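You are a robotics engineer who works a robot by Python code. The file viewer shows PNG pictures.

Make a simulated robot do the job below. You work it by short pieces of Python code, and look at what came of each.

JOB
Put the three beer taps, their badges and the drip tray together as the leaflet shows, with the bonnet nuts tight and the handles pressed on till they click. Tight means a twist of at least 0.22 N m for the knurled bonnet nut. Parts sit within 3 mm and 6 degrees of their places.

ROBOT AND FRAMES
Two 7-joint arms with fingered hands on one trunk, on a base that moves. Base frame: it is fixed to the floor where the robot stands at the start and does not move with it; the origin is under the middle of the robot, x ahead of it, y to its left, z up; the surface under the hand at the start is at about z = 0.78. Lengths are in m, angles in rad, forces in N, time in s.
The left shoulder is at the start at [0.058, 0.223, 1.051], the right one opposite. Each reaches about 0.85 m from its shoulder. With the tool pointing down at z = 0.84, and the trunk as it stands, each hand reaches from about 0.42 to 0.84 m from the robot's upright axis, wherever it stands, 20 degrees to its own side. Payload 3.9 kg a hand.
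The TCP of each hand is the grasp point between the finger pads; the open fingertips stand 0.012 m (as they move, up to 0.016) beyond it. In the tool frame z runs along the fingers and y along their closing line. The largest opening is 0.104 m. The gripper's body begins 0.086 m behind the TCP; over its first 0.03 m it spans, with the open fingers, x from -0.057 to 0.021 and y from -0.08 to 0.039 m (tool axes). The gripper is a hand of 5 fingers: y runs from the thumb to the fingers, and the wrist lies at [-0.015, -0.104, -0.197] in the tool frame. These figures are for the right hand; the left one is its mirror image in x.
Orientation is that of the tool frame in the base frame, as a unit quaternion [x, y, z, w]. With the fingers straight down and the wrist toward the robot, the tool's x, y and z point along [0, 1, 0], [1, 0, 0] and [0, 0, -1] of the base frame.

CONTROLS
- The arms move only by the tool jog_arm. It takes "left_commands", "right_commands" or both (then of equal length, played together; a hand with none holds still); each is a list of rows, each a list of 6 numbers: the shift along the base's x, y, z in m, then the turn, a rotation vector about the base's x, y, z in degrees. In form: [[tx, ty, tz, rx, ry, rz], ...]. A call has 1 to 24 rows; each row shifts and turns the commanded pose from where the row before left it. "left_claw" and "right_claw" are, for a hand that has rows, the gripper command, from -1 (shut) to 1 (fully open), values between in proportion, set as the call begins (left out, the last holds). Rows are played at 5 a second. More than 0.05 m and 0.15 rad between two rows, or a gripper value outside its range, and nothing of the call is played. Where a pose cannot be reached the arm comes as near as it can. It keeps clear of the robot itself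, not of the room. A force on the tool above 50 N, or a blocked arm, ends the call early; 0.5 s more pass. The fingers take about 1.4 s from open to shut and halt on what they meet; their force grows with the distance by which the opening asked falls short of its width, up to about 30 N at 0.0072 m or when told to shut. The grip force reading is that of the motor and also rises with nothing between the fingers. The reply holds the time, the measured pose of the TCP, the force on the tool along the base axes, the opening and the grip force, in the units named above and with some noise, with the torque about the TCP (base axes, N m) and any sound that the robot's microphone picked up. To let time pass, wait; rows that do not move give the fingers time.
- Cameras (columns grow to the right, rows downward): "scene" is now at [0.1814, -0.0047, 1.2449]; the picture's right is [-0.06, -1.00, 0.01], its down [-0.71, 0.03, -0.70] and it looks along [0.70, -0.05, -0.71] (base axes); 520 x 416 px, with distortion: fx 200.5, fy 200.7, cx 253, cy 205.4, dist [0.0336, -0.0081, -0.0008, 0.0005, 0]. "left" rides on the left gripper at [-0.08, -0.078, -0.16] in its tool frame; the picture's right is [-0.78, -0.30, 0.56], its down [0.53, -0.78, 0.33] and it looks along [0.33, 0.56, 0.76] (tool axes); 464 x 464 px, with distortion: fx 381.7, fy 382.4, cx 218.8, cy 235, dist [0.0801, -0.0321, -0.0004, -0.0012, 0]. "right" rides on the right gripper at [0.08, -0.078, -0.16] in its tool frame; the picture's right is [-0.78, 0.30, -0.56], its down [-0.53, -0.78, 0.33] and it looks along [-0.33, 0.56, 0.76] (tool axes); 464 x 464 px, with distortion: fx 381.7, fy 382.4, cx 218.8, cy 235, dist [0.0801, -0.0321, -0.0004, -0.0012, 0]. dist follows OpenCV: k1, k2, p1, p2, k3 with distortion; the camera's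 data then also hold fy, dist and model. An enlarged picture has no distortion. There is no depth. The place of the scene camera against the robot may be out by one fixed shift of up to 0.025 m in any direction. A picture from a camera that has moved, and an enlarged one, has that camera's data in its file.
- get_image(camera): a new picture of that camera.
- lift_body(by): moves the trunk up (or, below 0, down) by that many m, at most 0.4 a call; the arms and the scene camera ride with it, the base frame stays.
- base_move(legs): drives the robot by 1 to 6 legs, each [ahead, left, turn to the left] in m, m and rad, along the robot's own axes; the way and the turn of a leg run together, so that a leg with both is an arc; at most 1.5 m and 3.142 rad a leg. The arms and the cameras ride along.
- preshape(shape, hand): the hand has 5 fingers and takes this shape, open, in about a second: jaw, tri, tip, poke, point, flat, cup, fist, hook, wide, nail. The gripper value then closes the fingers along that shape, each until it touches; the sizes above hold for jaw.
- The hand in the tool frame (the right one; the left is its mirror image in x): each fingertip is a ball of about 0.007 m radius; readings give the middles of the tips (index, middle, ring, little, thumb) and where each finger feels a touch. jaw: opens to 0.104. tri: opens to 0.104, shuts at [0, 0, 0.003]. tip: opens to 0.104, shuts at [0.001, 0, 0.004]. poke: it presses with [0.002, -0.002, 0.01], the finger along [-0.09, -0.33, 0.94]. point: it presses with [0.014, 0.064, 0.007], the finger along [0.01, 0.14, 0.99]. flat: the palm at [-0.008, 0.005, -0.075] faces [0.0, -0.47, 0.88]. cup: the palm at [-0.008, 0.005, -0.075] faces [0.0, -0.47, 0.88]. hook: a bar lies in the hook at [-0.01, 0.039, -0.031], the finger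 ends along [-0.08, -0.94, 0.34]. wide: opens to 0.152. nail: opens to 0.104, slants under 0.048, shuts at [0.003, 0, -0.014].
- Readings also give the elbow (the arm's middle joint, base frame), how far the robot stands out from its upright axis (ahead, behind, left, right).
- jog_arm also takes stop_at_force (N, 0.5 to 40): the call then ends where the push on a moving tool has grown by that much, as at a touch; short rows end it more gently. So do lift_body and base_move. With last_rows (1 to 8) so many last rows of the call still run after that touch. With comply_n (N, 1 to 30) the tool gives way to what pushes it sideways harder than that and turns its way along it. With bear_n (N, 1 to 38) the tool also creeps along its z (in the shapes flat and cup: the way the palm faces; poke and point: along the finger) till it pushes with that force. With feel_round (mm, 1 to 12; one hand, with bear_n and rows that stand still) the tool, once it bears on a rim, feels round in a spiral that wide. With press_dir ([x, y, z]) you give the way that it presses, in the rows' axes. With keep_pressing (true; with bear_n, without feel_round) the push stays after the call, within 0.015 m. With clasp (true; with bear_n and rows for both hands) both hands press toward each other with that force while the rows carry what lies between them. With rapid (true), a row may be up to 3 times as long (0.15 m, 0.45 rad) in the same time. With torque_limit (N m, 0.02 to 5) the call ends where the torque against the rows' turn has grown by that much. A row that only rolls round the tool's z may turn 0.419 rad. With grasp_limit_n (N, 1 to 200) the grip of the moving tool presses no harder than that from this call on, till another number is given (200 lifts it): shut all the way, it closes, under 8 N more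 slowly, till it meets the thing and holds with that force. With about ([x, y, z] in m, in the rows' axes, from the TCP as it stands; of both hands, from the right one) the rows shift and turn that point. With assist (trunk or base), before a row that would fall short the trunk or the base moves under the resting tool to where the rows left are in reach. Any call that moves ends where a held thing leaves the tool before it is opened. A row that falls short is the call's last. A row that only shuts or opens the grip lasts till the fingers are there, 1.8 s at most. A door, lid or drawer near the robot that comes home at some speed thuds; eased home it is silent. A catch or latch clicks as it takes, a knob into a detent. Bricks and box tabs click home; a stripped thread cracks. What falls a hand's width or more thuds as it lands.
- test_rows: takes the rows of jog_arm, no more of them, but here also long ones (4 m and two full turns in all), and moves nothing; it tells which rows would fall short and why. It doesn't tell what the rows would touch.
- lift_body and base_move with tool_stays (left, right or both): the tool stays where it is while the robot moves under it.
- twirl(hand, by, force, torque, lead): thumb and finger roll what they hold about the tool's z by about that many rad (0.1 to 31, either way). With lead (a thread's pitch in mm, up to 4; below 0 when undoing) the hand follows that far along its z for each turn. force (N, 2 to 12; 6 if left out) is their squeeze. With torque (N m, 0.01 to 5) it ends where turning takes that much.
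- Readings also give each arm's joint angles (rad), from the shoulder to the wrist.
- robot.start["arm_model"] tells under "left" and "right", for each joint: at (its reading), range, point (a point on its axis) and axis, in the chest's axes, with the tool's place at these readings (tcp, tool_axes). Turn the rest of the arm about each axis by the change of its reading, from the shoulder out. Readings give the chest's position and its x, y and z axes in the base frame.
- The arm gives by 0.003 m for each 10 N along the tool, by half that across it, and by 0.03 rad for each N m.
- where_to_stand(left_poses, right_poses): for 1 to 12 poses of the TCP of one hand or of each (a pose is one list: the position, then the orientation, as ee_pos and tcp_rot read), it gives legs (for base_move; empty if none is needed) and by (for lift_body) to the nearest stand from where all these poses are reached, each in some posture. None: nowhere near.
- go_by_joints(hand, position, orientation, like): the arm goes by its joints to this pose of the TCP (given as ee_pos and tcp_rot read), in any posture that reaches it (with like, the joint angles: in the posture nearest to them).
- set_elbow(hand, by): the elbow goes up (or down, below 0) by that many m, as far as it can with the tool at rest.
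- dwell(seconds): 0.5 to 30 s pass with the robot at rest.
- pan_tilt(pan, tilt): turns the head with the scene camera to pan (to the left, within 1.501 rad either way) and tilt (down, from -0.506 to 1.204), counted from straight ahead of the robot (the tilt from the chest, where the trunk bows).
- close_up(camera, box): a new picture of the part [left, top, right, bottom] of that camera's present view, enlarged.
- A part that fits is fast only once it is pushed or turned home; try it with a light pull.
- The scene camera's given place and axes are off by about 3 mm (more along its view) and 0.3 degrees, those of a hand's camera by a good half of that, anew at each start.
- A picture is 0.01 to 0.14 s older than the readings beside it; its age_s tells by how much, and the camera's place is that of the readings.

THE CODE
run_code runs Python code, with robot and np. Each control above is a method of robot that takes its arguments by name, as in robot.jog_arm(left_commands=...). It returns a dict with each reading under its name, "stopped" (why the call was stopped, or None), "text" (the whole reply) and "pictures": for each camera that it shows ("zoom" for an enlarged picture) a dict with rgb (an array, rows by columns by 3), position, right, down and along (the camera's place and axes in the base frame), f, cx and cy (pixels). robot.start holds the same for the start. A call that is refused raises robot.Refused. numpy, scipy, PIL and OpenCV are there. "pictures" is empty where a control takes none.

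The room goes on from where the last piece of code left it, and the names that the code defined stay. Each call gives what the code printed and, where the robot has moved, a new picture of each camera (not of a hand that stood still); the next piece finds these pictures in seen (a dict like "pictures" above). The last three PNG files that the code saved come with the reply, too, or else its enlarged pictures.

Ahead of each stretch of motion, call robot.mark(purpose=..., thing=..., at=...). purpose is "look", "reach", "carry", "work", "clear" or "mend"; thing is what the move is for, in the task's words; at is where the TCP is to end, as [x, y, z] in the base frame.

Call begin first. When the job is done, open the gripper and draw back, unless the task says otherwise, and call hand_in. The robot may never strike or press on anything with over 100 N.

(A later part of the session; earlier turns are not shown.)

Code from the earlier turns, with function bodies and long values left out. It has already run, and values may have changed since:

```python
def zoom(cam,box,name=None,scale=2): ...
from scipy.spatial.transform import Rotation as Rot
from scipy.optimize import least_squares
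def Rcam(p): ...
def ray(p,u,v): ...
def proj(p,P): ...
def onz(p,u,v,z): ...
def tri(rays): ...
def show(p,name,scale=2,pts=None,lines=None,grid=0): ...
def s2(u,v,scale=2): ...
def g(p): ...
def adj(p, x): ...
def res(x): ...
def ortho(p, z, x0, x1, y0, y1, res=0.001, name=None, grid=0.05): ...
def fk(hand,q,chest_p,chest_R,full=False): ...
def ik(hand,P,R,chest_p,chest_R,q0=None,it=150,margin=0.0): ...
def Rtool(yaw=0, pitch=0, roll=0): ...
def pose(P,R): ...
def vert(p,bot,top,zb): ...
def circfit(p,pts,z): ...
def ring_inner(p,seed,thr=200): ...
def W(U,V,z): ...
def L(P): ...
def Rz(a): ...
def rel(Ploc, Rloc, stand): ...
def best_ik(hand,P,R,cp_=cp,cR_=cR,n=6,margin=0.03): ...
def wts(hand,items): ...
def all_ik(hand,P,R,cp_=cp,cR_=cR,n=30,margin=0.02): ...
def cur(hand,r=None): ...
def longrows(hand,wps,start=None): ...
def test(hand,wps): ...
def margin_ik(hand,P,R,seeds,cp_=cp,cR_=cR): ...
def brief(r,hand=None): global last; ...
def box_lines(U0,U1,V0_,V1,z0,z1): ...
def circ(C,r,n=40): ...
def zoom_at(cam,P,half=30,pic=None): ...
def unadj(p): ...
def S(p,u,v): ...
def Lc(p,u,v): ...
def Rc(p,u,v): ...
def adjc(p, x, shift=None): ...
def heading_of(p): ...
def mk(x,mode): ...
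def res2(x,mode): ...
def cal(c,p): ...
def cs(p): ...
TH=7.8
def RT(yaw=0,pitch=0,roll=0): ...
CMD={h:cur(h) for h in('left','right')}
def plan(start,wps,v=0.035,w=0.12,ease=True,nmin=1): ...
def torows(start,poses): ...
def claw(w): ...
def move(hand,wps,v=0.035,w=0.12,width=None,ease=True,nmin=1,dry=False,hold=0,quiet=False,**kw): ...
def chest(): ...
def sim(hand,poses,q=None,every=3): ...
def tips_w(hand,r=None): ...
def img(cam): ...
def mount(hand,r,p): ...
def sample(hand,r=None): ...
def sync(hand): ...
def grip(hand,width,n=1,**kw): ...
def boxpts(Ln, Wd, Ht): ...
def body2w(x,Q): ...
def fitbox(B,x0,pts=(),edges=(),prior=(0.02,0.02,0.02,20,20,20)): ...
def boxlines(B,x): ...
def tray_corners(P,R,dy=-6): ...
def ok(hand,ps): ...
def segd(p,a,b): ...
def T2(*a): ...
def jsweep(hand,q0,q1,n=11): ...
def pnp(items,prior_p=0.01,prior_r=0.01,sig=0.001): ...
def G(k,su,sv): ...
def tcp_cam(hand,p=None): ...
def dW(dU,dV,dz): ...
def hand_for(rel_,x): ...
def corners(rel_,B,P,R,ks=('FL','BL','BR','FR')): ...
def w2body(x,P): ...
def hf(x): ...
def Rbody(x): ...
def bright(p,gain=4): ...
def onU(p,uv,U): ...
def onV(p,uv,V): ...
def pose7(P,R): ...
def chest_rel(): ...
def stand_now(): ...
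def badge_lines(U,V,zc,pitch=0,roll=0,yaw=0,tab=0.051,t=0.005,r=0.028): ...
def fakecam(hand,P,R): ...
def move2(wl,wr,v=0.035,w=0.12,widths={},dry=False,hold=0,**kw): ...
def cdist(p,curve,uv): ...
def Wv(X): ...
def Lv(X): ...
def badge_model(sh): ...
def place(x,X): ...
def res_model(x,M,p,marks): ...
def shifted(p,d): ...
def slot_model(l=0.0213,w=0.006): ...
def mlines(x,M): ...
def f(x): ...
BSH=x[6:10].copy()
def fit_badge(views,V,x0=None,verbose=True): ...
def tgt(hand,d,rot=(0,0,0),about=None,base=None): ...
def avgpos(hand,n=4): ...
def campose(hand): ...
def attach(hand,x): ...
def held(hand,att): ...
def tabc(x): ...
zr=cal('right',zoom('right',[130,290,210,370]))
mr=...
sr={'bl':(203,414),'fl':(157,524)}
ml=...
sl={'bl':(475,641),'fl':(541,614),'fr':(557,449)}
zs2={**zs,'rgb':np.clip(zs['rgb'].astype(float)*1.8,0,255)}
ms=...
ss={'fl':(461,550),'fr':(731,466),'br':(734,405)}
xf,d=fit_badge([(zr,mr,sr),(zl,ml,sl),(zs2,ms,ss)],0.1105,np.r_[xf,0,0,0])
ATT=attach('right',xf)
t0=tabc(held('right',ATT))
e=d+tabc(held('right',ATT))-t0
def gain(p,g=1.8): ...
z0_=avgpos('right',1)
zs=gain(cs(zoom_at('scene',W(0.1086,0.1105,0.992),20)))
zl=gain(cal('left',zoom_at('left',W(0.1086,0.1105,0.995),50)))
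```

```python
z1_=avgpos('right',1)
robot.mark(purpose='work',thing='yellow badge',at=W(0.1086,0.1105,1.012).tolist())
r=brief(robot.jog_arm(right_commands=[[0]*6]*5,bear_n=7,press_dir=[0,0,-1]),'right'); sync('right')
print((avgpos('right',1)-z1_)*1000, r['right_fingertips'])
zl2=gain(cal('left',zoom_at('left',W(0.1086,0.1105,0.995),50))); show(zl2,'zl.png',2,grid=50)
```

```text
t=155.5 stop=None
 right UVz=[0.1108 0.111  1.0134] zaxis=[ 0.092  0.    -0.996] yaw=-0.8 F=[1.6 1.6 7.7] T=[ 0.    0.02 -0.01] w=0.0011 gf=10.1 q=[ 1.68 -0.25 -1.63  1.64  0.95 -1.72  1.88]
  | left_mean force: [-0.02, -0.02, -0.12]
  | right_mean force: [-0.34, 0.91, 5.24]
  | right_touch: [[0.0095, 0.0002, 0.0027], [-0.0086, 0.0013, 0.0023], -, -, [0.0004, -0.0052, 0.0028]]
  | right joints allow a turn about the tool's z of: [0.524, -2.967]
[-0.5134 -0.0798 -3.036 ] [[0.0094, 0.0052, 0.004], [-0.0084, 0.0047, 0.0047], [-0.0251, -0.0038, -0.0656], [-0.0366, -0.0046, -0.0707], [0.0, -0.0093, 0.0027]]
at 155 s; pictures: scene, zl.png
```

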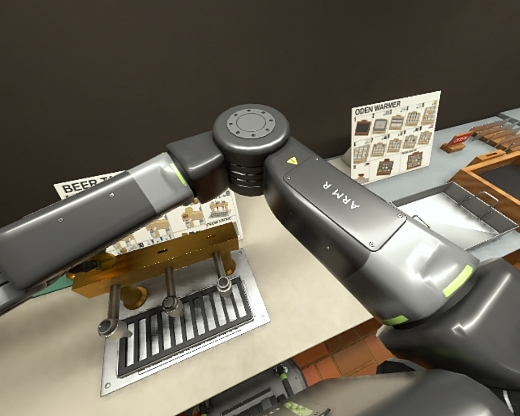

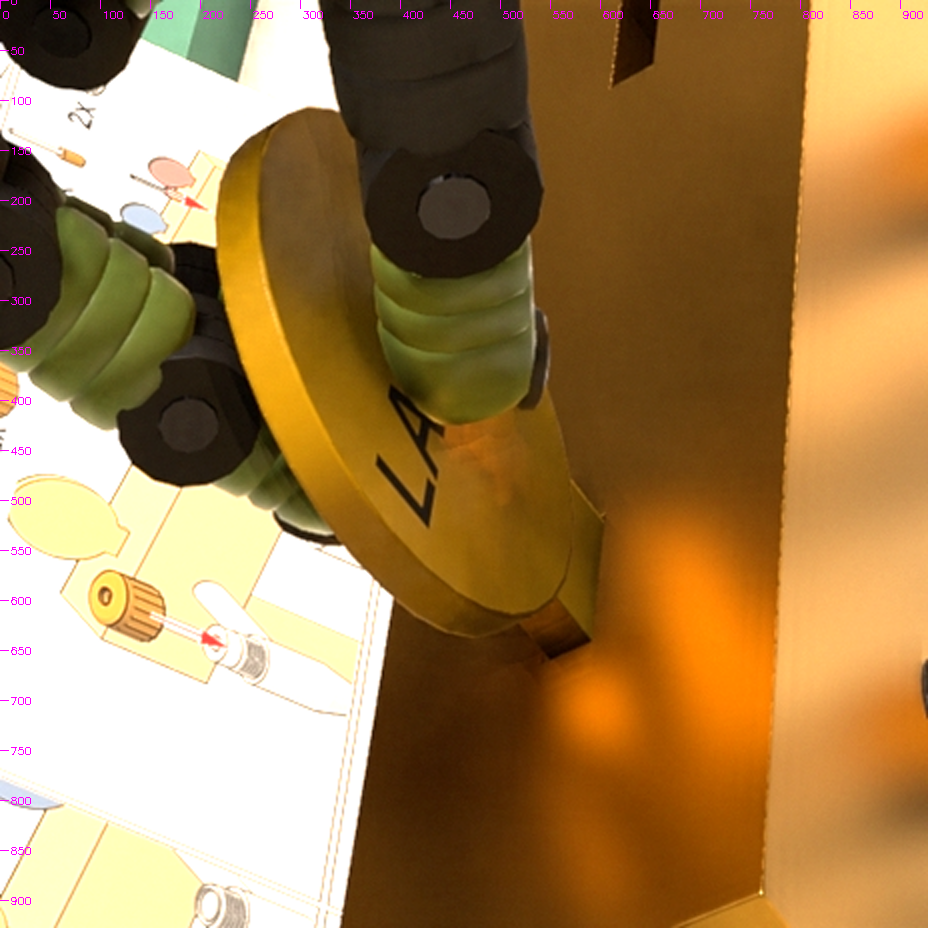

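```python
robot.mark(purpose='clear',thing='yellow badge',at=W(0.11,0.04,1.055).tolist())
r=move('right',[tgt('right',(0,0,0.002))],v=0.002,ease=False,hold=2,width=0.026,quiet=True)
RB=RT(0,3.5)
wps=[(W(0.111,0.06,1.05),RT(0,4)),(W(0.118,-0.10,1.065),RB),(W(0.19,-0.29,1.04),RB),(W(0.36,-0.385,0.94),RB),(W(0.4135,-0.398,0.885),RB)]
ps=plan(CMD['right'],wps,v=0.04); print(len(ps),r['right_gripper_width'])
if ok('right',ps) and r['right_gripper_width']>0.02:
    robot.mark(purpose='reach',thing='blue badge',at=W(0.4145,-0.398,0.84).tolist())
    r=move('right',wps,v=0.04)
    zr=cal('right',zoom('right',[60,200,300,440])); show(zr,'zr.png',2,lines=badge_lines(0.4125,-0.398,0.835,tab=0.03),pts=tips_w('right'),grid=50)
    zs=gain(cs(zoom_at('scene',W(0.1086,0.1105,1.0),22)),1.4); show(zs,'zs.png',2,grid=50)
```

```text
20 0.0269
t=162.5 stop=None
 right UVz=[ 0.4157 -0.3977  0.8795] zaxis=[ 0.058  0.    -0.998] yaw=-0.2 F=[ 0.3  0.6 -0.3] T=[ 0.01 -0.01  0.  ] w=0.0269 gf=0.0 q=[ 1.4   0.67 -1.65  0.99  1.22 -0.68  0.52]
  | right joints allow a turn about the tool's z of: [1.222, -0.698]
  meas-cmd [ 0.0022  0.0003 -0.0055] 0.24
at 163 s; pictures: scene, right, zr.png, zs.png
```

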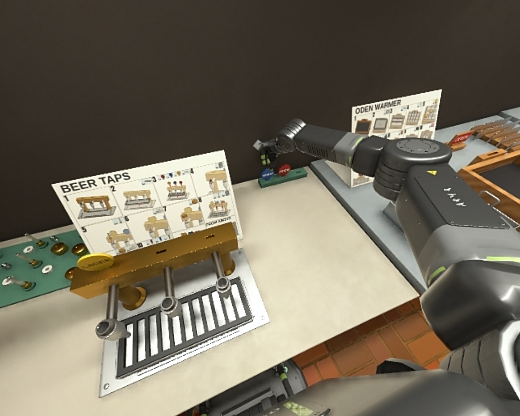

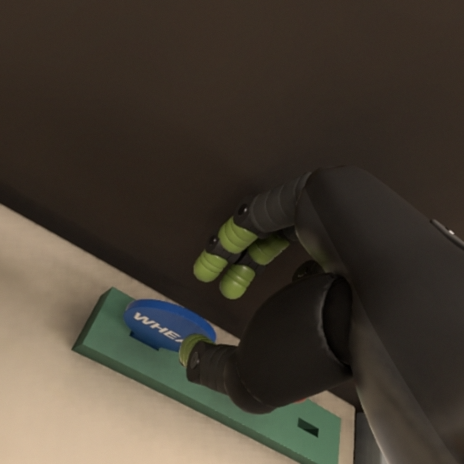

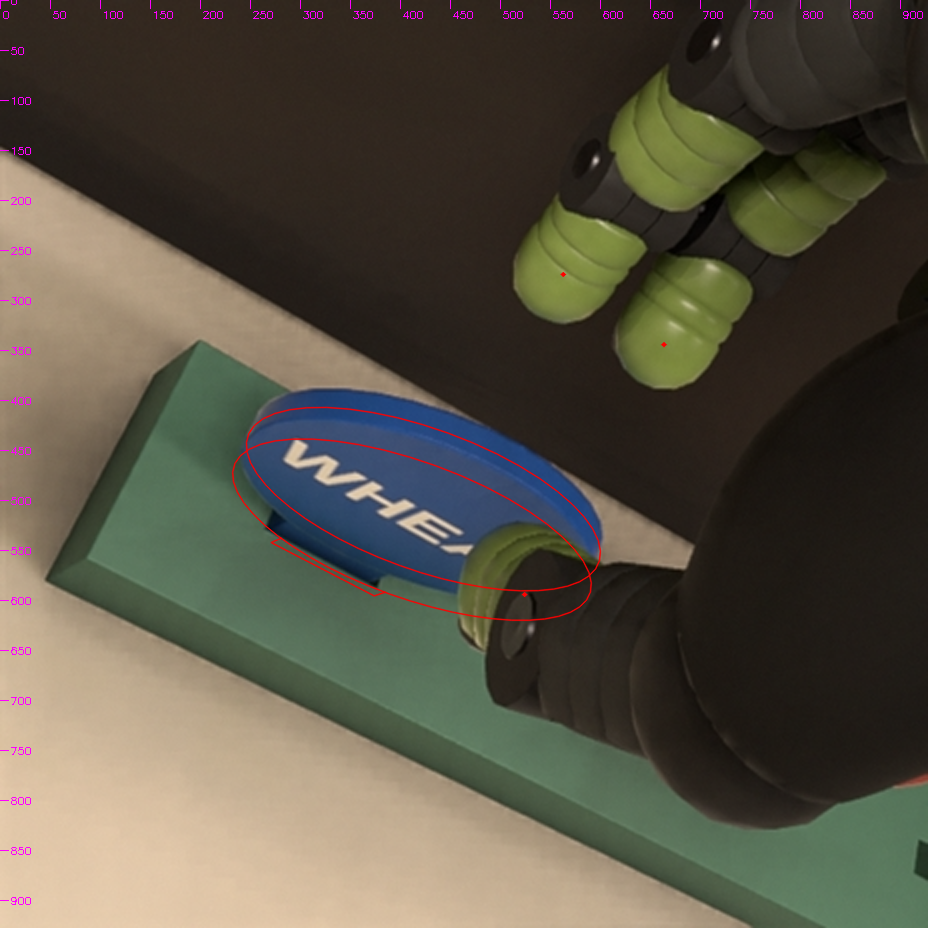

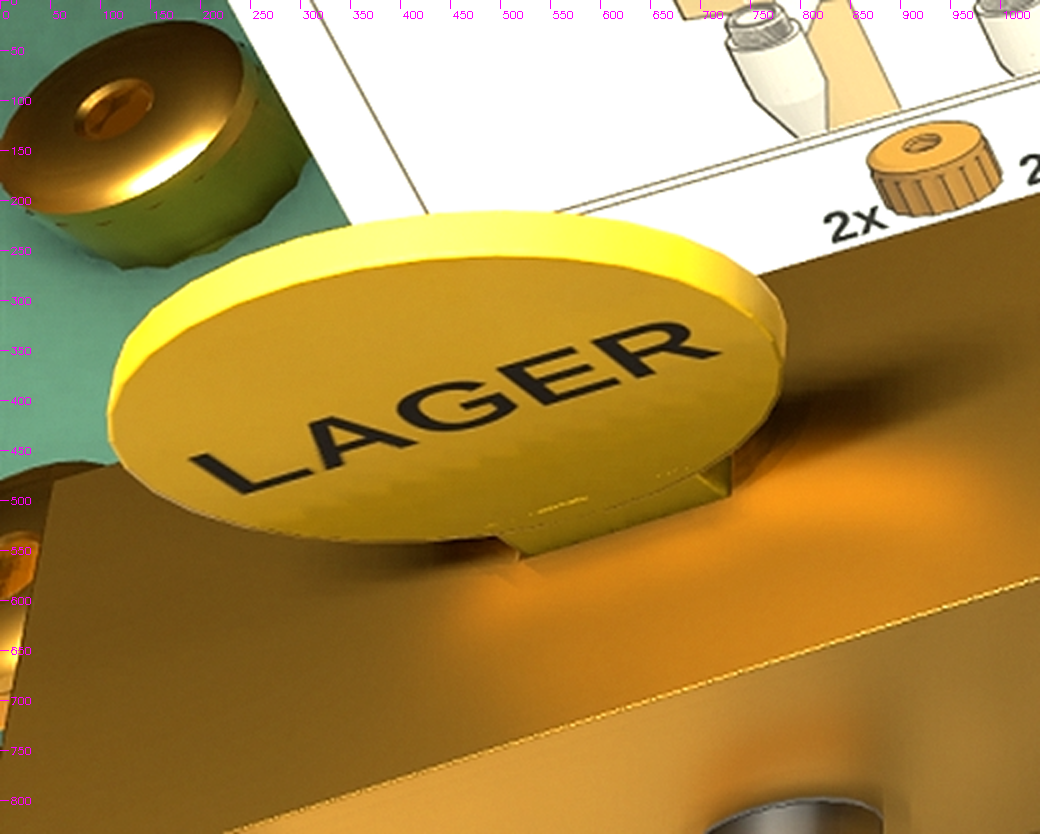

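```python
def resync(hand):
    P,R=tcp_cam(hand); P2,R2=cur(hand); CMD[hand]=((P+P2)/2,Rot.from_matrix([R,R2]).mean().as_matrix())
resync('right'); print(L(CMD['right'][0]))
r=move('right',[(W(0.4162,-0.398,0.840),RB)],v=0.008,stop_at_force=4)
if not r['stopped']:
    r=grip('right',0.0,n=5,grasp_limit_n=12); print(r['right_fingertips'])
    if r['right_gripper_force']>8:
        robot.mark(purpose='carry',thing='blue badge',at=W(0.1086,0.001,1.013).tolist())
        r=move('right',[(W(0.4155,-0.398,0.862),RB),(W(0.409,-0.398,0.882),RB)],v=0.008,stop_at_force=8)
zr=cal('right',zoom('right',[110,230,270,390])); show(gain(zr,1.4),'zr.png',2,grid=50)
zs=cs(zoom_at('scene',W(0.408,-0.398,0.865),22)); show(gain(zs,1.4),'zs.png',2,grid=50)
```

```text
[ 0.4164 -0.3972  0.8801]
t=164.7 stop=None
 right UVz=[ 0.4147 -0.3966  0.8411] zaxis=[ 0.062 -0.004 -0.998] yaw=0.3 F=[-0.2  0.3 -0.6] T=[0.01 0.02 0.03] w=0.0269 gf=0.1 q=[ 1.34  0.64 -1.67  0.92  1.21 -0.59  0.52]
  | right joints allow a turn about the tool's z of: [1.222, 0.0]
  meas-cmd [-0.0015  0.0014  0.0011] 0.4
t=167.1 stop=None
 right UVz=[ 0.4149 -0.3964  0.8412] zaxis=[ 0.065 -0.004 -0.998] yaw=0.3 F=[ 0.4 -0.2  0.2] T=[-0.02  0.02  0.  ] w=0.0016 gf=11.8 q=[ 1.34  0.64 -1.67  0.92  1.21 -0.59  0.52]
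  | left_mean force: [0.03, 0.0, -0.13]
  | right_mean force: [0.13, -0.12, 0.16]
  | right_touch: [[0.0093, 0.0017, 0.0037], [-0.0088, 0.0011, 0.003], -, -, [0.0, -0.0041, 0.0021]]
  | right joints allow a turn about the tool's z of: [1.222, 0.0]
[[0.0094, 0.0064, 0.004], [-0.0091, 0.0059, 0.0022], [-0.0252, -0.0068, -0.0642], [-0.036, -0.007, -0.0686], [-0.0004, -0.0094, 0.0022]]
t=169.5 stop=None
 right UVz=[ 0.4067 -0.3968  0.882 ] zaxis=[ 0.064 -0.003 -0.998] yaw=0.3 F=[0.3 1.  0. ] T=[-0.   -0.03 -0.02] w=0.0008 gf=11.9 q=[ 1.4   0.7  -1.65  1.05  1.17 -0.68  0.56]
  | right_touch: [[0.0091, -0.0004, 0.0046], [-0.0086, 0.0013, 0.0044], -, -, [-0.0004, -0.0047, 0.0029]]
  | right joints allow a turn about the tool's z of: [1.396, -0.175]
  meas-cmd [-0.0023  0.0012  0.    ] 0.38
at 170 s; pictures: scene, right, zr.png, zs.png
```

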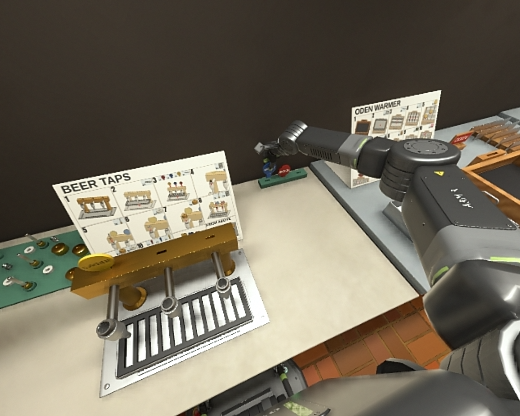

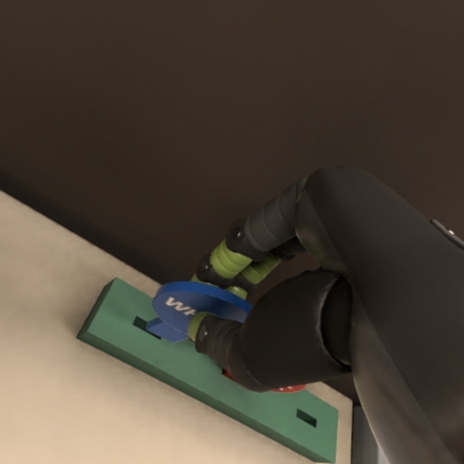

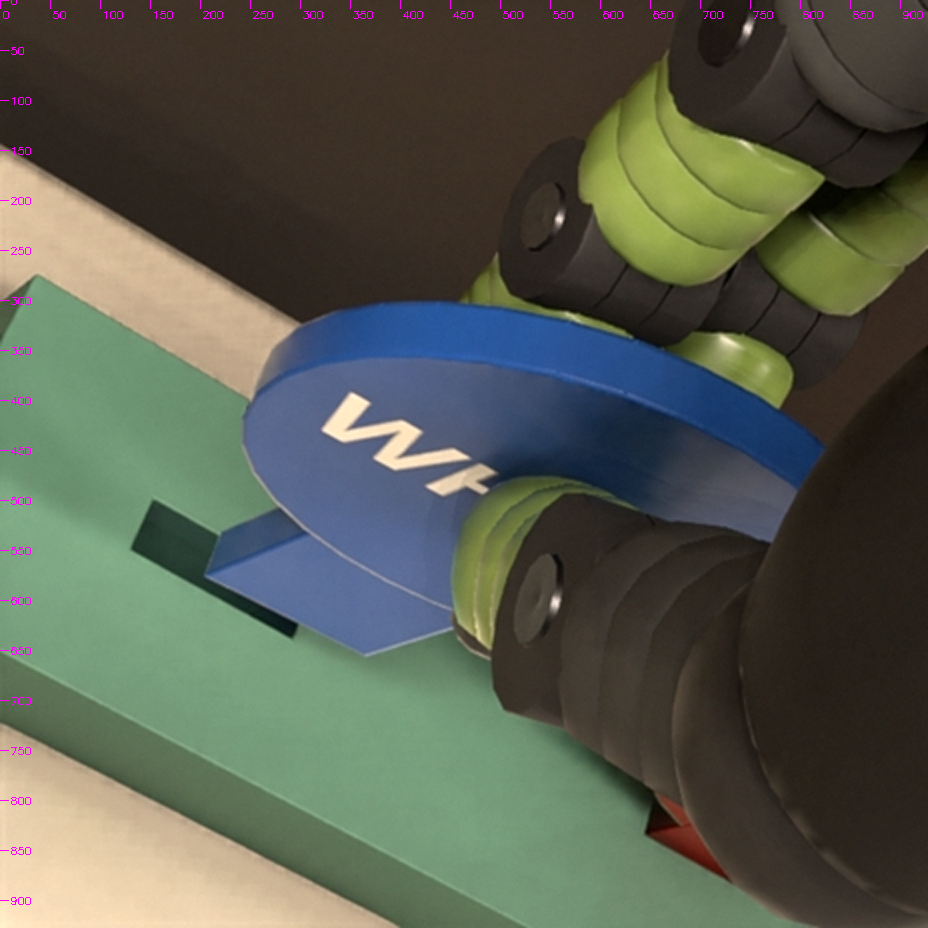

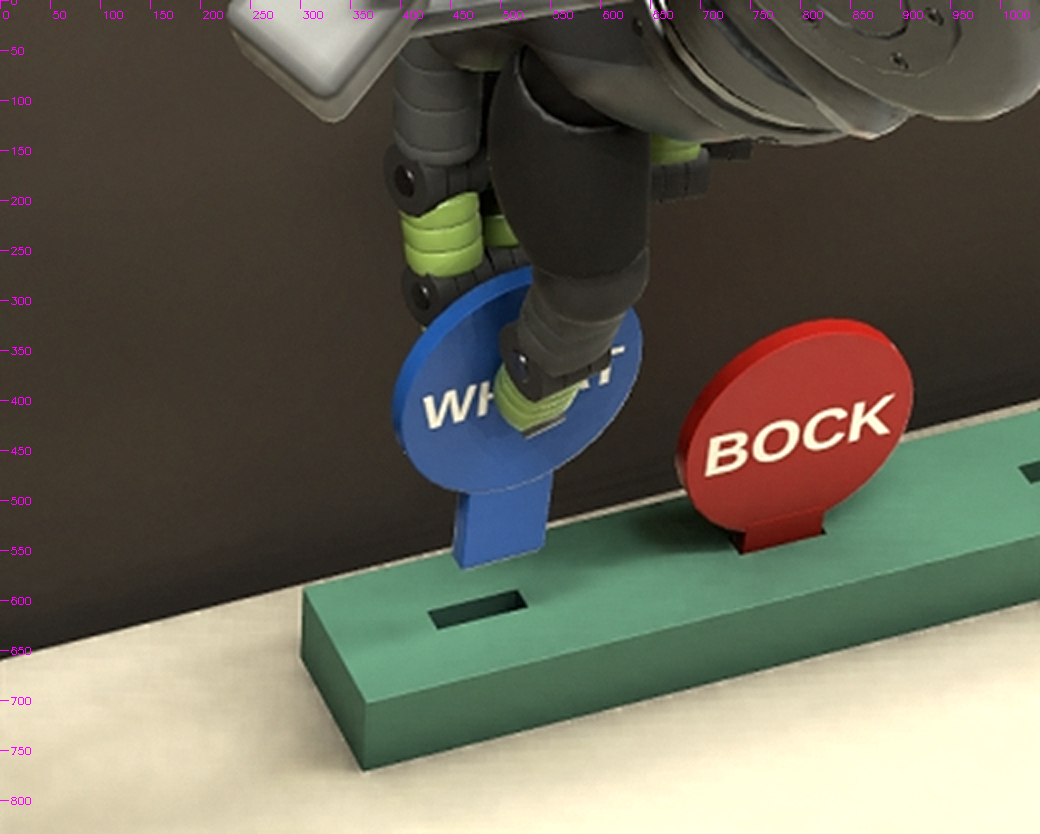

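```python
def fit_free(views,x0):
    M=badge_model(BSH)
    def f(x):
        r=[]
        for i,(p,mb) in enumerate(views):
            if i: p=shifted(p,x[3+3*i:6+3*i])
            r+=res_model(x,M,p,mb)
        return np.r_[r,x[6:]/0.001]
    s=least_squares(f,np.r_[x0,np.zeros(3*len(views)-3)],x_scale=0.001,loss='soft_l1',f_scale=2); x=s.x
    print(np.round(x[:3],4),np.degrees(x[3:6]).round(2),np.round(x[6:],4),np.sqrt(np.mean(s.fun**2)).round(2)); return x
def pose_for(hand,x,tab_at):
    """TCP pose that makes the held badge (now at x) upright with its tab end at tab_at"""
    P,R=tcp_cam(hand); Rb=Rz(TH)@Rot.from_rotvec(x[3:6]).as_matrix(); t=Wv(tabc(x))[0]
    dR=Rz(TH)@Rb.T
    return W(*tab_at)+dR@(P-t),dR@R
mr={'fl':(206,574),'bl':(222,532),'fr':(366,655),'fle':[(308,532)],'ble':[(280,508)],'fre':[(452,629)],
    'fc':[(244,430),(420,357),(520,367),(620,391),(720,436),(795,493),(275,500),(308,532),(380,578),(450,608)],'bc':[(272,352),(330,313),(420,301),(550,315),(670,349),(780,407),(822,442)]}
ms={'fl':(463,568),'bl':(454,553),'fr':(544,549),'fle':[(467,493)],'fre':[(552,471)],'fc':[(401,430),(425,475),(467,493),(510,488),(552,471),(610,420),(641,355),(520,282),(460,318),(415,375)],'bc':[(394,410),(410,360),(455,305),(525,267)]}
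xb=fit_free([(zr,mr),(zs,ms)],np.r_[0.406,-0.398,0.878,0,0,0])
Pg,Rg=pose_for('right',xb,(0.1086,0.001,0.977+0.006)); print(L(Pg),np.degrees(Rot.from_matrix(Rg@RB.T).as_rotvec()))
resync('right'); pg=L(Pg)
wps=[(W(0.35,-0.385,0.935),RB),(W(0.18,-0.28,1.05),Rg),(W(0.116,-0.11,1.068),Rg),(W(pg[0],pg[1]-0.012,pg[2]+0.016),Rg),(Pg,Rg)]
ps=plan(CMD['right'],wps,v=0.04); print(len(ps))
if ok('right',ps) and np.degrees(Rot.from_matrix(Rg@RB.T).magnitude())<5:
    ATT=attach('right',xb)
    r=move('right',wps,v=0.04,hold=1)
    print(tabc(held('right',ATT)))
    zr=gain(cal('right',zoom('right',[125,285,205,365]))); show(zr,'zr.png',2,grid=50)
    zl=gain(cal('left',zoom_at('left',W(0.1086,0.001,0.992),39))); show(zl,'zl.png',2,grid=50)
    zs=gain(cs(zoom_at('scene',W(0.1086,0.001,0.995),17))); show(zs,'zs.png',2,grid=50)
```

```text
[ 0.4065 -0.3974  0.8752] [ 0.87 -0.67  2.37] [-0.0012 -0.0001 -0.    ] 1.8
[0.1113 0.0024 1.0379] [-1.2276  0.4085 -2.0653]
17
t=173.7 stop=None
 right UVz=[0.1118 0.0021 1.0392] zaxis=[ 0.053 -0.016 -0.998] yaw=-1.9 F=[1.1 0.  0.3] T=[-0.02 -0.01  0.  ] w=0.0012 gf=13.1 q=[ 1.76  0.07 -1.6   1.98  1.07 -1.75  1.9 ]
  | right_touch: [[0.0096, 0.0007, 0.0042], [-0.0103, 0.0007, 0.0035], -, -, [0.0, -0.0038, 0.0027]]
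  | right joints allow a turn about the tool's z of: [1.396, -4.363]
  meas-cmd [ 0.0005 -0.0003  0.0013] 0.39
[0.1098 0.0004 0.9838]
at 174 s; pictures: scene, right, zr.png, zl.png, zs.png
```

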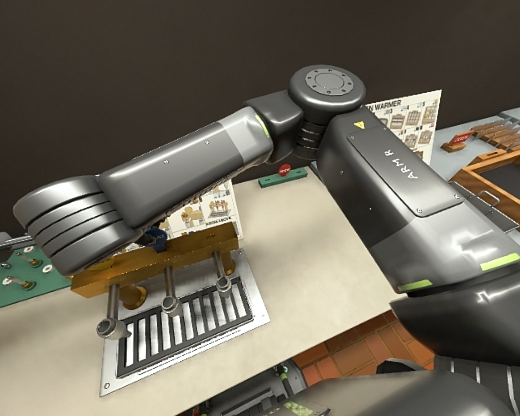

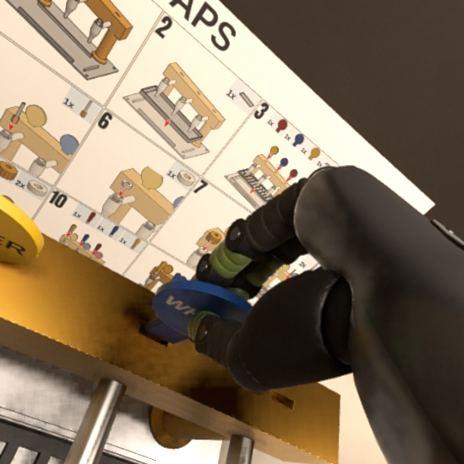

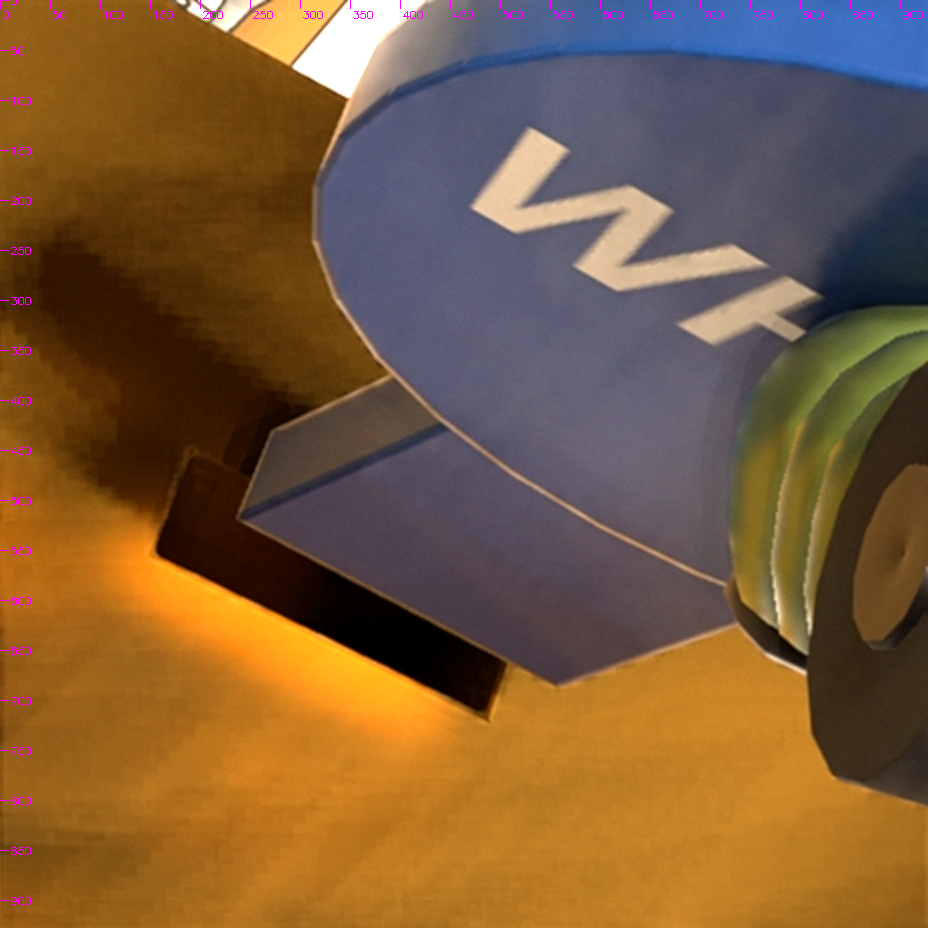

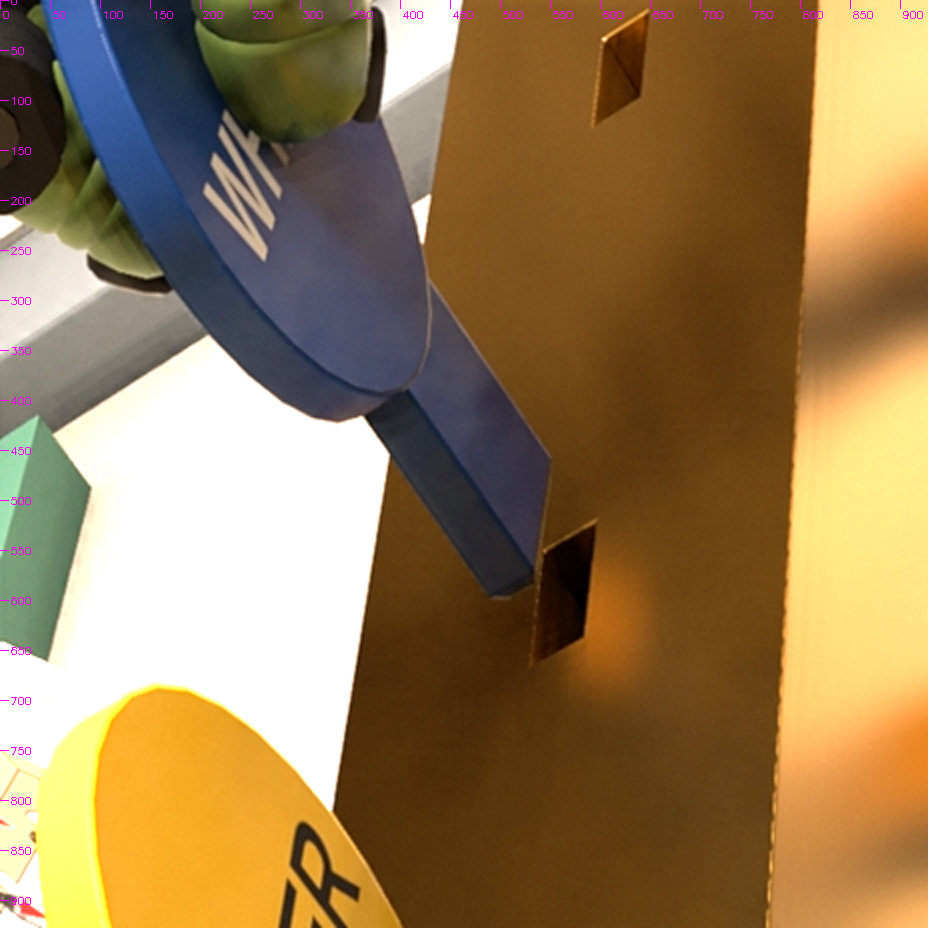

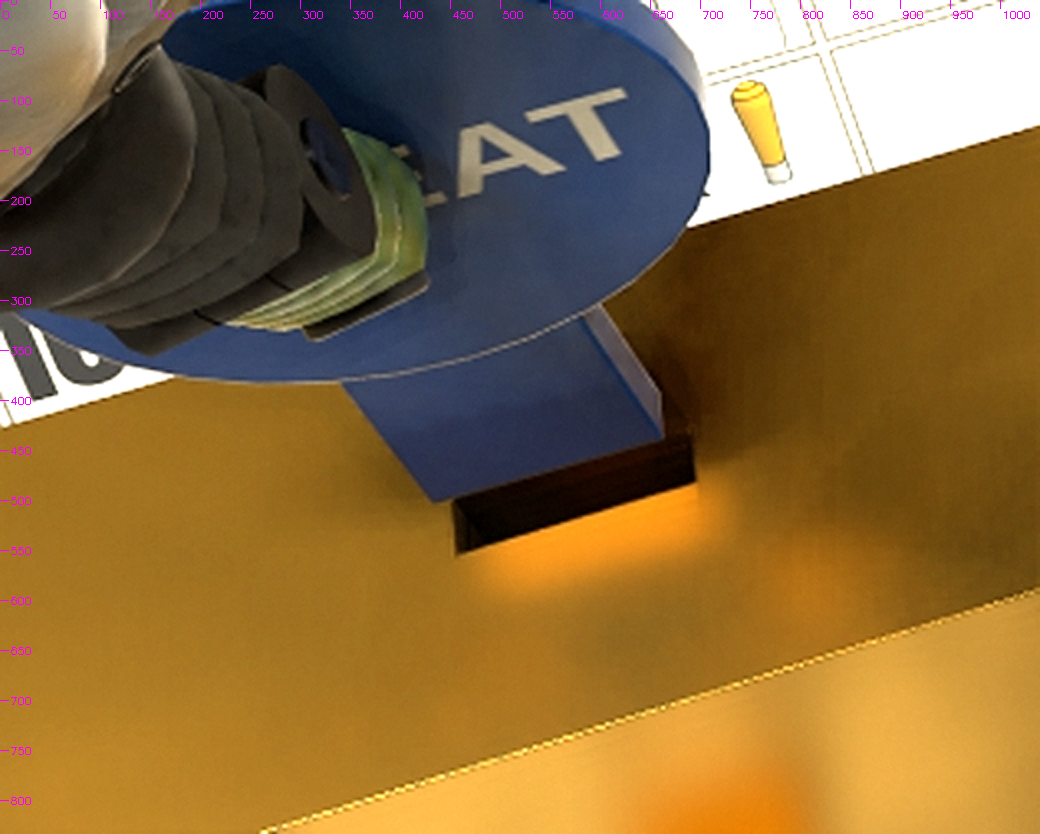

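```python
mr={'fl':(239,517),'bl':(272,431),'fr':(559,686),'fle':[(447,427)],'ble':[(393,377)],'fre':[(735,626)],'fc':[(315,240),(337,300),(380,358),(447,427),(520,478),(600,524),(725,585),(470,65),(640,50),(800,62),(925,88)]}
sr={'fl':(153,555),'bl':(190,452),'fr':(488,720)}
ml={'fl':(535,574),'bl':(490,595),'fr':(551,459),'fle':[(411,390)],'ble':[(365,415)],'fre':[(430,280)],'fc':[(370,392),(310,368),(240,285),(170,180),(115,50),(430,340),(412,210)],'bc':[(335,421),(270,395),(180,300),(100,165)]}
sl={'fl':(584,638),'bl':(529,667),'fr':(597,520),'br':(543,549)}
ms={'fl':(434,503),'fr':(663,438),'br':(660,392),'fle':[(343,382)],'fre':[(585,316)],'bre':[(603,303)],'fc':[(280,383),(150,368),(450,365),(585,316),(680,240),(709,160),(660,55)]}
ss={'fl':(457,555),'fr':(697,482),'br':(692,430)}
xf,d=fit_badge([(zr,mr,sr),(zl,ml,sl),(zs,ms,ss)],0.001)
import os
for i in (0,1): os.remove('f%d.png'%i)
```

```text
tab-slot mm [ 0.03 -0.24  8.15] rot deg (U,V,z) [-0.16  0.54 -1.15] slot [0.109  0.0005 0.9763] 0.23 cam shifts [ 0.0003  0.0006  0.0001 -0.0025 -0.0018  0.0011] rms 1.88
at 174 s; pictures: f2.png
```

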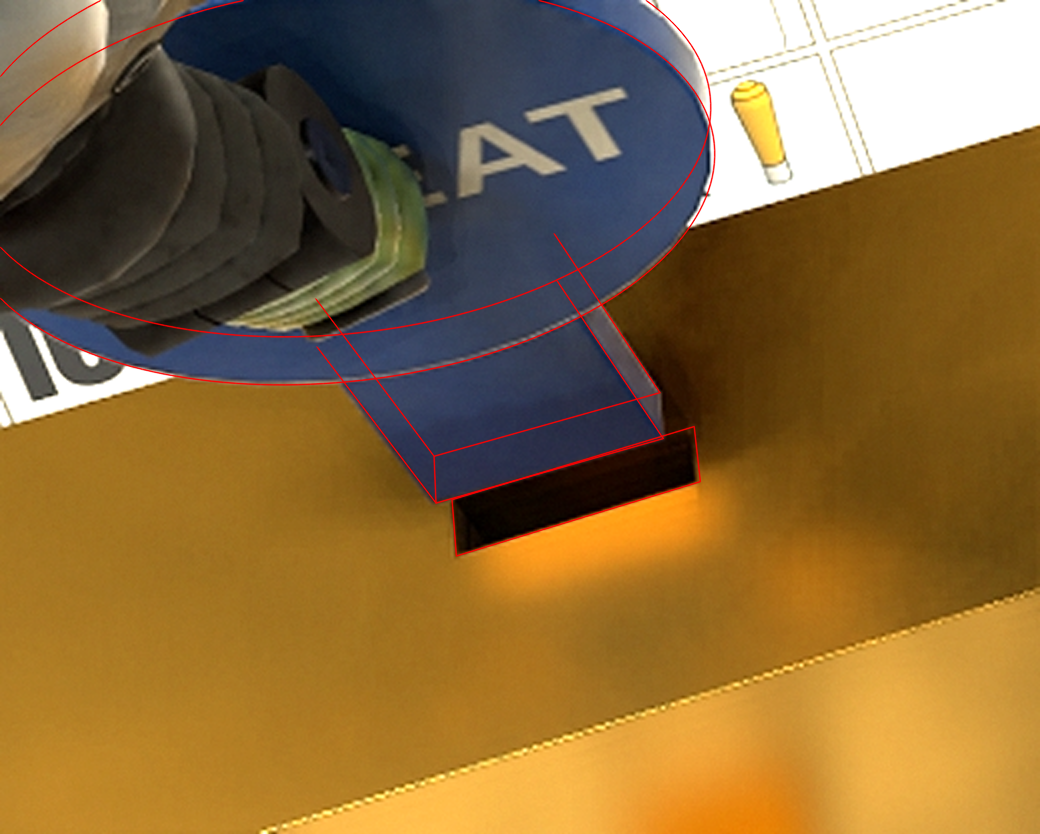

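```python
z0_=avgpos('right',1)
r=move('right',[tgt('right',(0,0.0002,-0.004),(0,0,1.2)),tgt('right',(0,0.0002,-0.028),(0,0,1.2))],v=0.003,stop_at_force=5)
print((avgpos('right',1)-z0_)*1000)
zl=gain(cal('left',zoom_at('left',W(0.1086,0.001,0.995),45))); show(zl,'zl.png',2,grid=50)
zs=gain(cs(zoom_at('scene',W(0.1086,0.001,0.995),19))); show(zs,'zs.png',2,grid=50)
```

```text
t=176.7 stop=stopped in row 11 (right hand): the force on the tool changed by as much as was asked; the commanded pose now lies on the row's line, as far along as the tool got
 right UVz=[0.1105 0.     1.0131] zaxis=[ 0.051 -0.017 -0.999] yaw=-0.9 F=[1.1 0.  1.1] T=[-0.02 -0.04 -0.02] w=0.0017 gf=12.5 q=[ 1.72  0.07 -1.64  1.99  1.01 -1.72  1.91]
  | right_touch: [[0.0087, 0.0008, 0.0039], [-0.0101, 0.0008, 0.0028], -, -, [0.0, -0.004, 0.003]]
  | right joints allow a turn about the tool's z of: [1.396, -4.363]
  | stopped in row 11 (right hand): the force on the tool changed by as much as was asked; the commanded pose now lies on the row's line, as far along as the tool got
  meas-cmd [0. 0. 0.] 0.0
[ -2.4866  -0.4305 -25.7411]
at 177 s; pictures: scene, right, zl.png, zs.png
```

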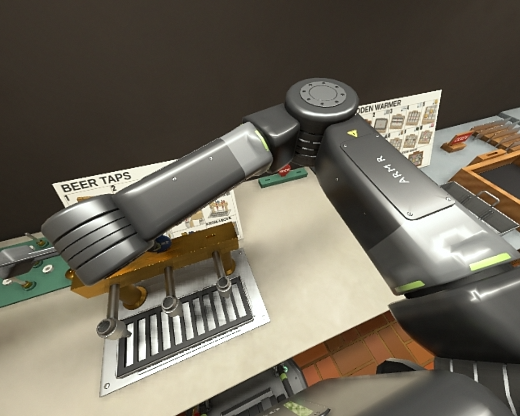

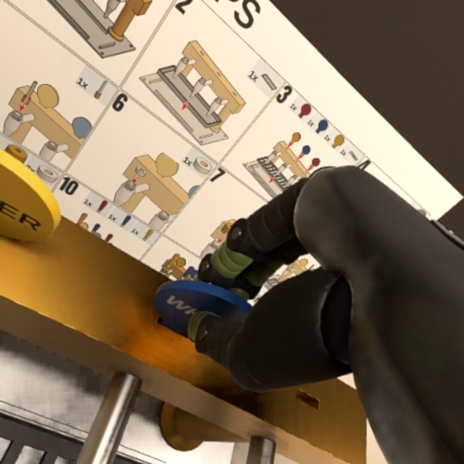

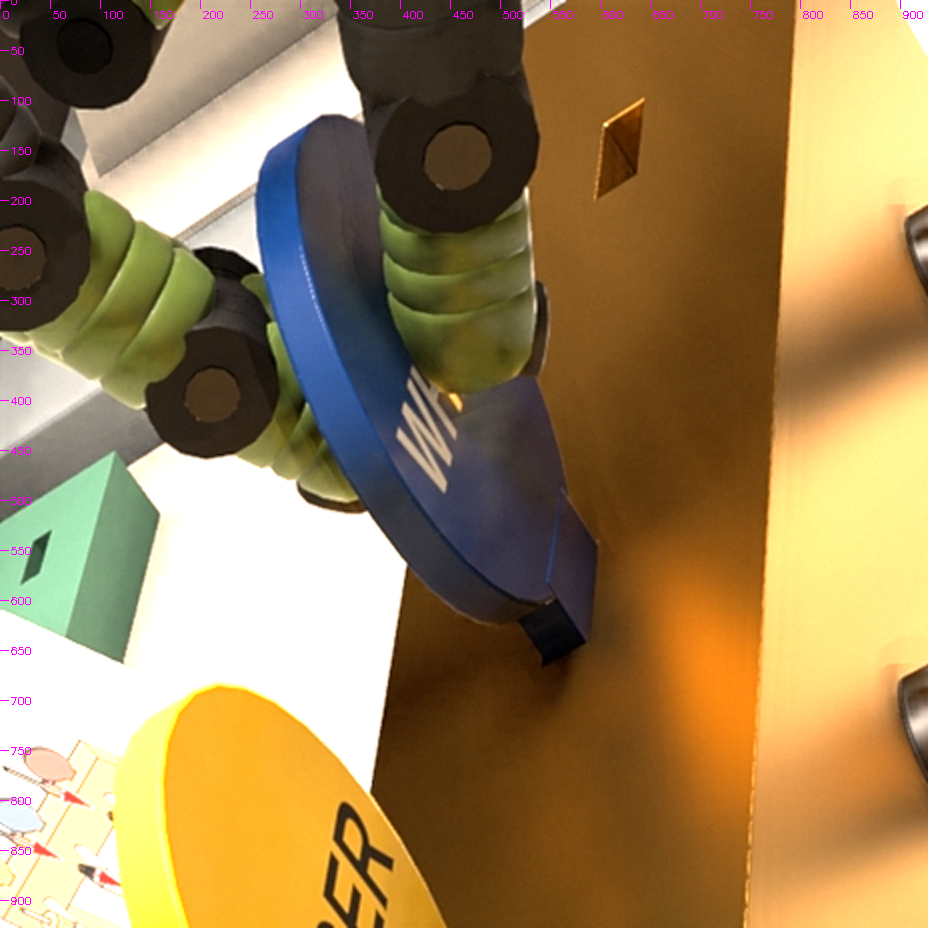

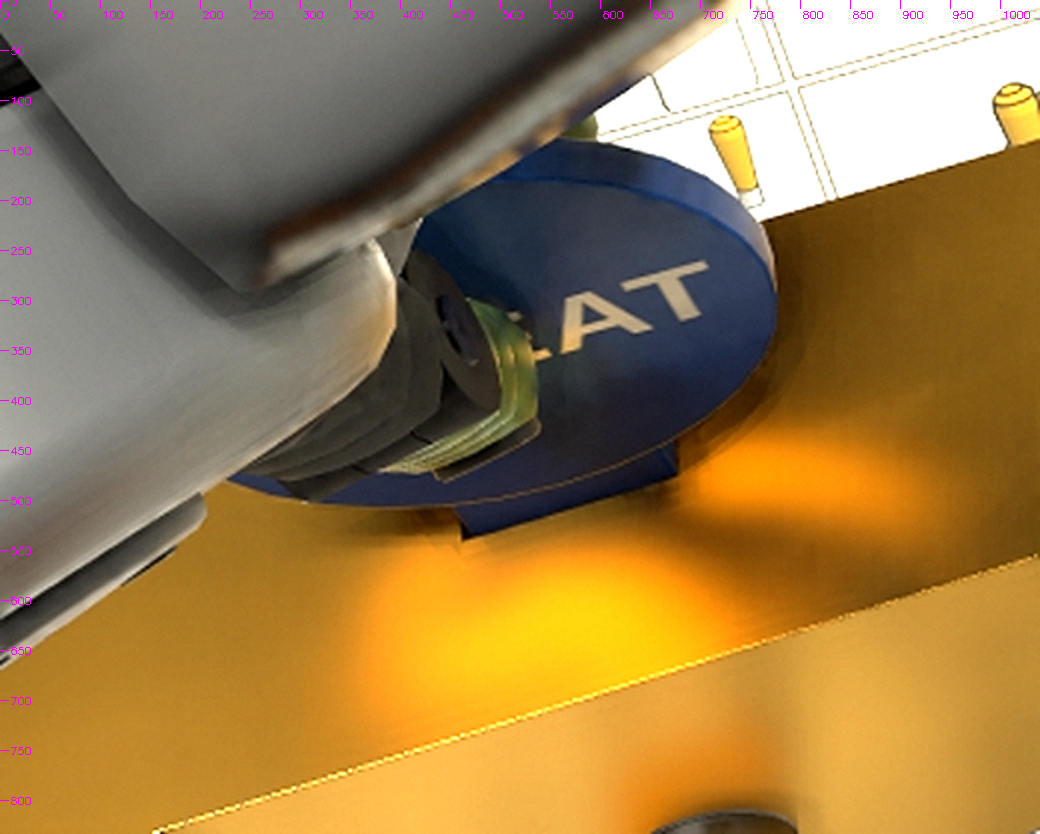

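```python
robot.mark(purpose='clear',thing='blue badge',at=W(0.11,-0.05,1.05).tolist())
r=move('right',[tgt('right',(0,0,0.001))],v=0.002,ease=False,hold=2,width=0.026,quiet=True); resync('right')
wps=[(W(0.111,-0.045,1.05),RB),(W(0.122,-0.15,1.06),RB),(W(0.21,-0.32,1.02),RB),(W(0.365,-0.455,0.935),RB),(W(0.415,-0.473,0.882),RB)]
ps=plan(CMD['right'],wps,v=0.04); print(len(ps),r['right_gripper_width'])
if ok('right',ps) and r['right_gripper_width']>0.02:
    robot.mark(purpose='reach',thing='red badge',at=W(0.416,-0.473,0.84).tolist())
    r=move('right',wps,v=0.04)
    zr=cal('right',zoom('right',[60,200,300,440])); show(zr,'zr.png',2,lines=badge_lines(0.4145,-0.473,0.835,tab=0.03),pts=tips_w('right'),grid=50)
```

```text
18 0.0268
t=182.7 stop=None
 right UVz=[ 0.413  -0.4726  0.8822] zaxis=[ 0.059 -0.001 -0.998] yaw=-0.0 F=[-0.7  0.7  0.6] T=[0.   0.   0.03] w=0.0269 gf=0.0 q=[ 1.38  0.74 -1.61  0.86  1.44 -0.64  0.2 ]
  | right joints allow a turn about the tool's z of: [1.396, 0.0]
  meas-cmd [-0.002   0.0004  0.0002] 0.12
at 183 s; pictures: scene, right, zr.png
```

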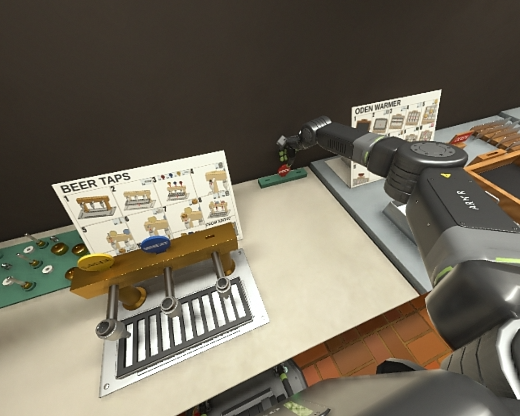

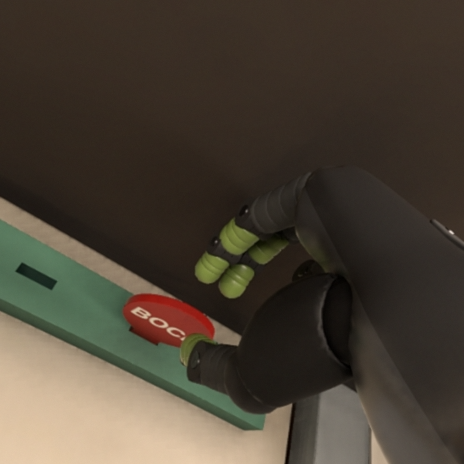

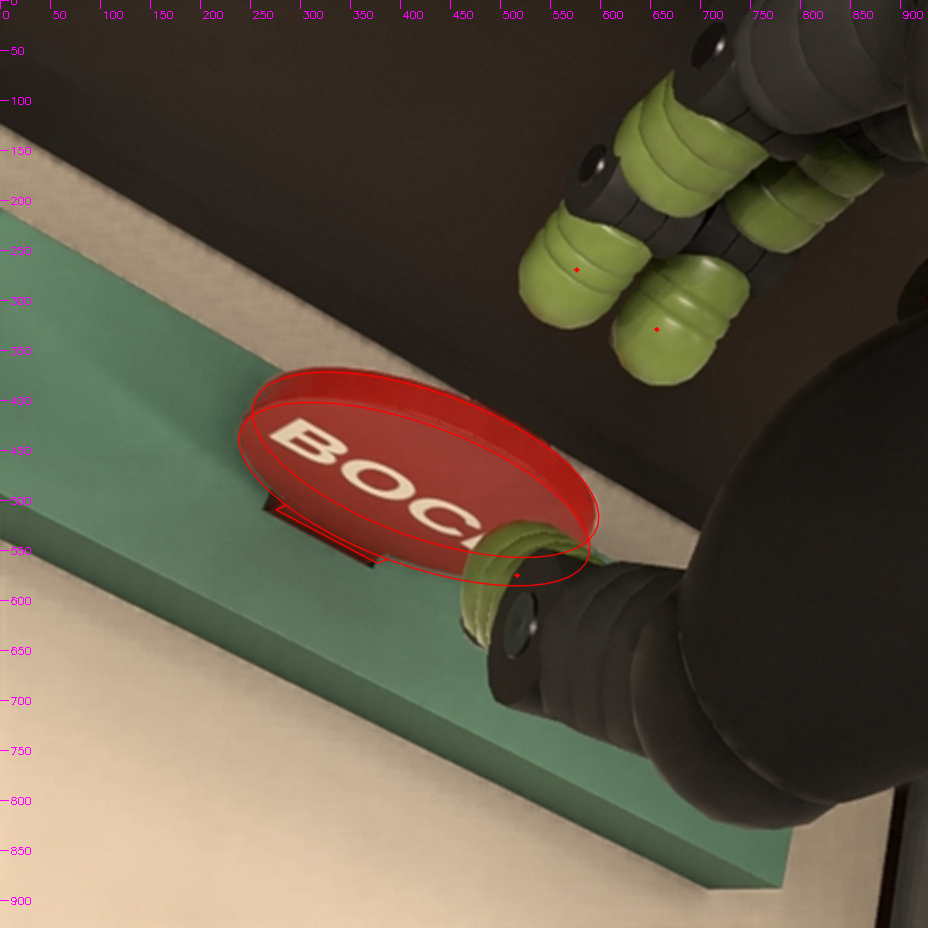

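```python
r=move('right',[(W(0.4168,-0.473,0.839),RB)],v=0.008,stop_at_force=4)
if not r['stopped']:
    r=grip('right',0.0,n=5,grasp_limit_n=12); print(r['right_fingertips'])
    if r['right_gripper_force']>8:
        robot.mark(purpose='carry',thing='red badge',at=W(0.1086,-0.108,1.013).tolist())
        r=move('right',[(W(0.4162,-0.473,0.861),RB),(W(0.409,-0.473,0.881),RB)],v=0.008,stop_at_force=8)
zr=cal('right',zoom('right',[110,230,270,390])); show(gain(zr,1.4),'zr.png',2,grid=50)
zs=cs(zoom_at('scene',W(0.408,-0.473,0.865),22)); show(gain(zs,1.4),'zs.png',2,grid=50)
```

```text
t=184.9 stop=None
 right UVz=[ 0.4159 -0.4729  0.839 ] zaxis=[ 0.059 -0.001 -0.998] yaw=-0.0 F=[0.5 0.2 0.5] T=[-0.05 -0.01  0.  ] w=0.0269 gf=0.0 q=[ 1.3   0.66 -1.57  0.72  1.48 -0.57  0.1 ]
  | right joints allow a turn about the tool's z of: [0.0, 0.0]
  meas-cmd [-0.0009  0.0001  0.    ] 0.12
t=187.8 stop=None
 right UVz=[ 0.4163 -0.4733  0.839 ] zaxis=[ 0.059 -0.001 -0.998] yaw=-0.0 F=[0.2 0.2 0.1] T=[0.01 0.01 0.03] w=0.0007 gf=11.6 q=[ 1.3   0.66 -1.57  0.72  1.48 -0.57  0.1 ]
  | left_mean force: [-0.01, -0.1, -0.06]
  | right_mean force: [0.1, 0.1, 0.03]
  | right_touch: [[0.0076, 0.0003, 0.0047], [-0.01, -0.0005, 0.0037], -, -, [-0.0012, -0.0051, 0.0029]]
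  | right joints allow a turn about the tool's z of: [0.0, 0.0]
[[0.0082, 0.0054, 0.004], [-0.0103, 0.0049, 0.0033], [-0.0252, -0.005, -0.0663], [-0.0369, -0.0048, -0.0713], [-0.0011, -0.0104, 0.0031]]
t=190.0 stop=None
 right UVz=[ 0.4089 -0.4739  0.8812] zaxis=[ 0.059 -0.001 -0.998] yaw=-0.1 F=[-0.3  0.  -0.3] T=[-0.02  0.01  0.02] w=0.0004 gf=12.4 q=[ 1.4   0.75 -1.64  0.88  1.43 -0.63  0.23]
  | right_touch: [[0.0087, 0.0005, 0.0046], [-0.0099, -0.0001, 0.0038], -, -, [-0.0017, -0.0049, 0.0029]]
  | right joints allow a turn about the tool's z of: [1.396, 0.0]
  meas-cmd [-0.0001 -0.0009  0.0002] 0.15
at 190 s; pictures: scene, right, zr.png, zs.png
```

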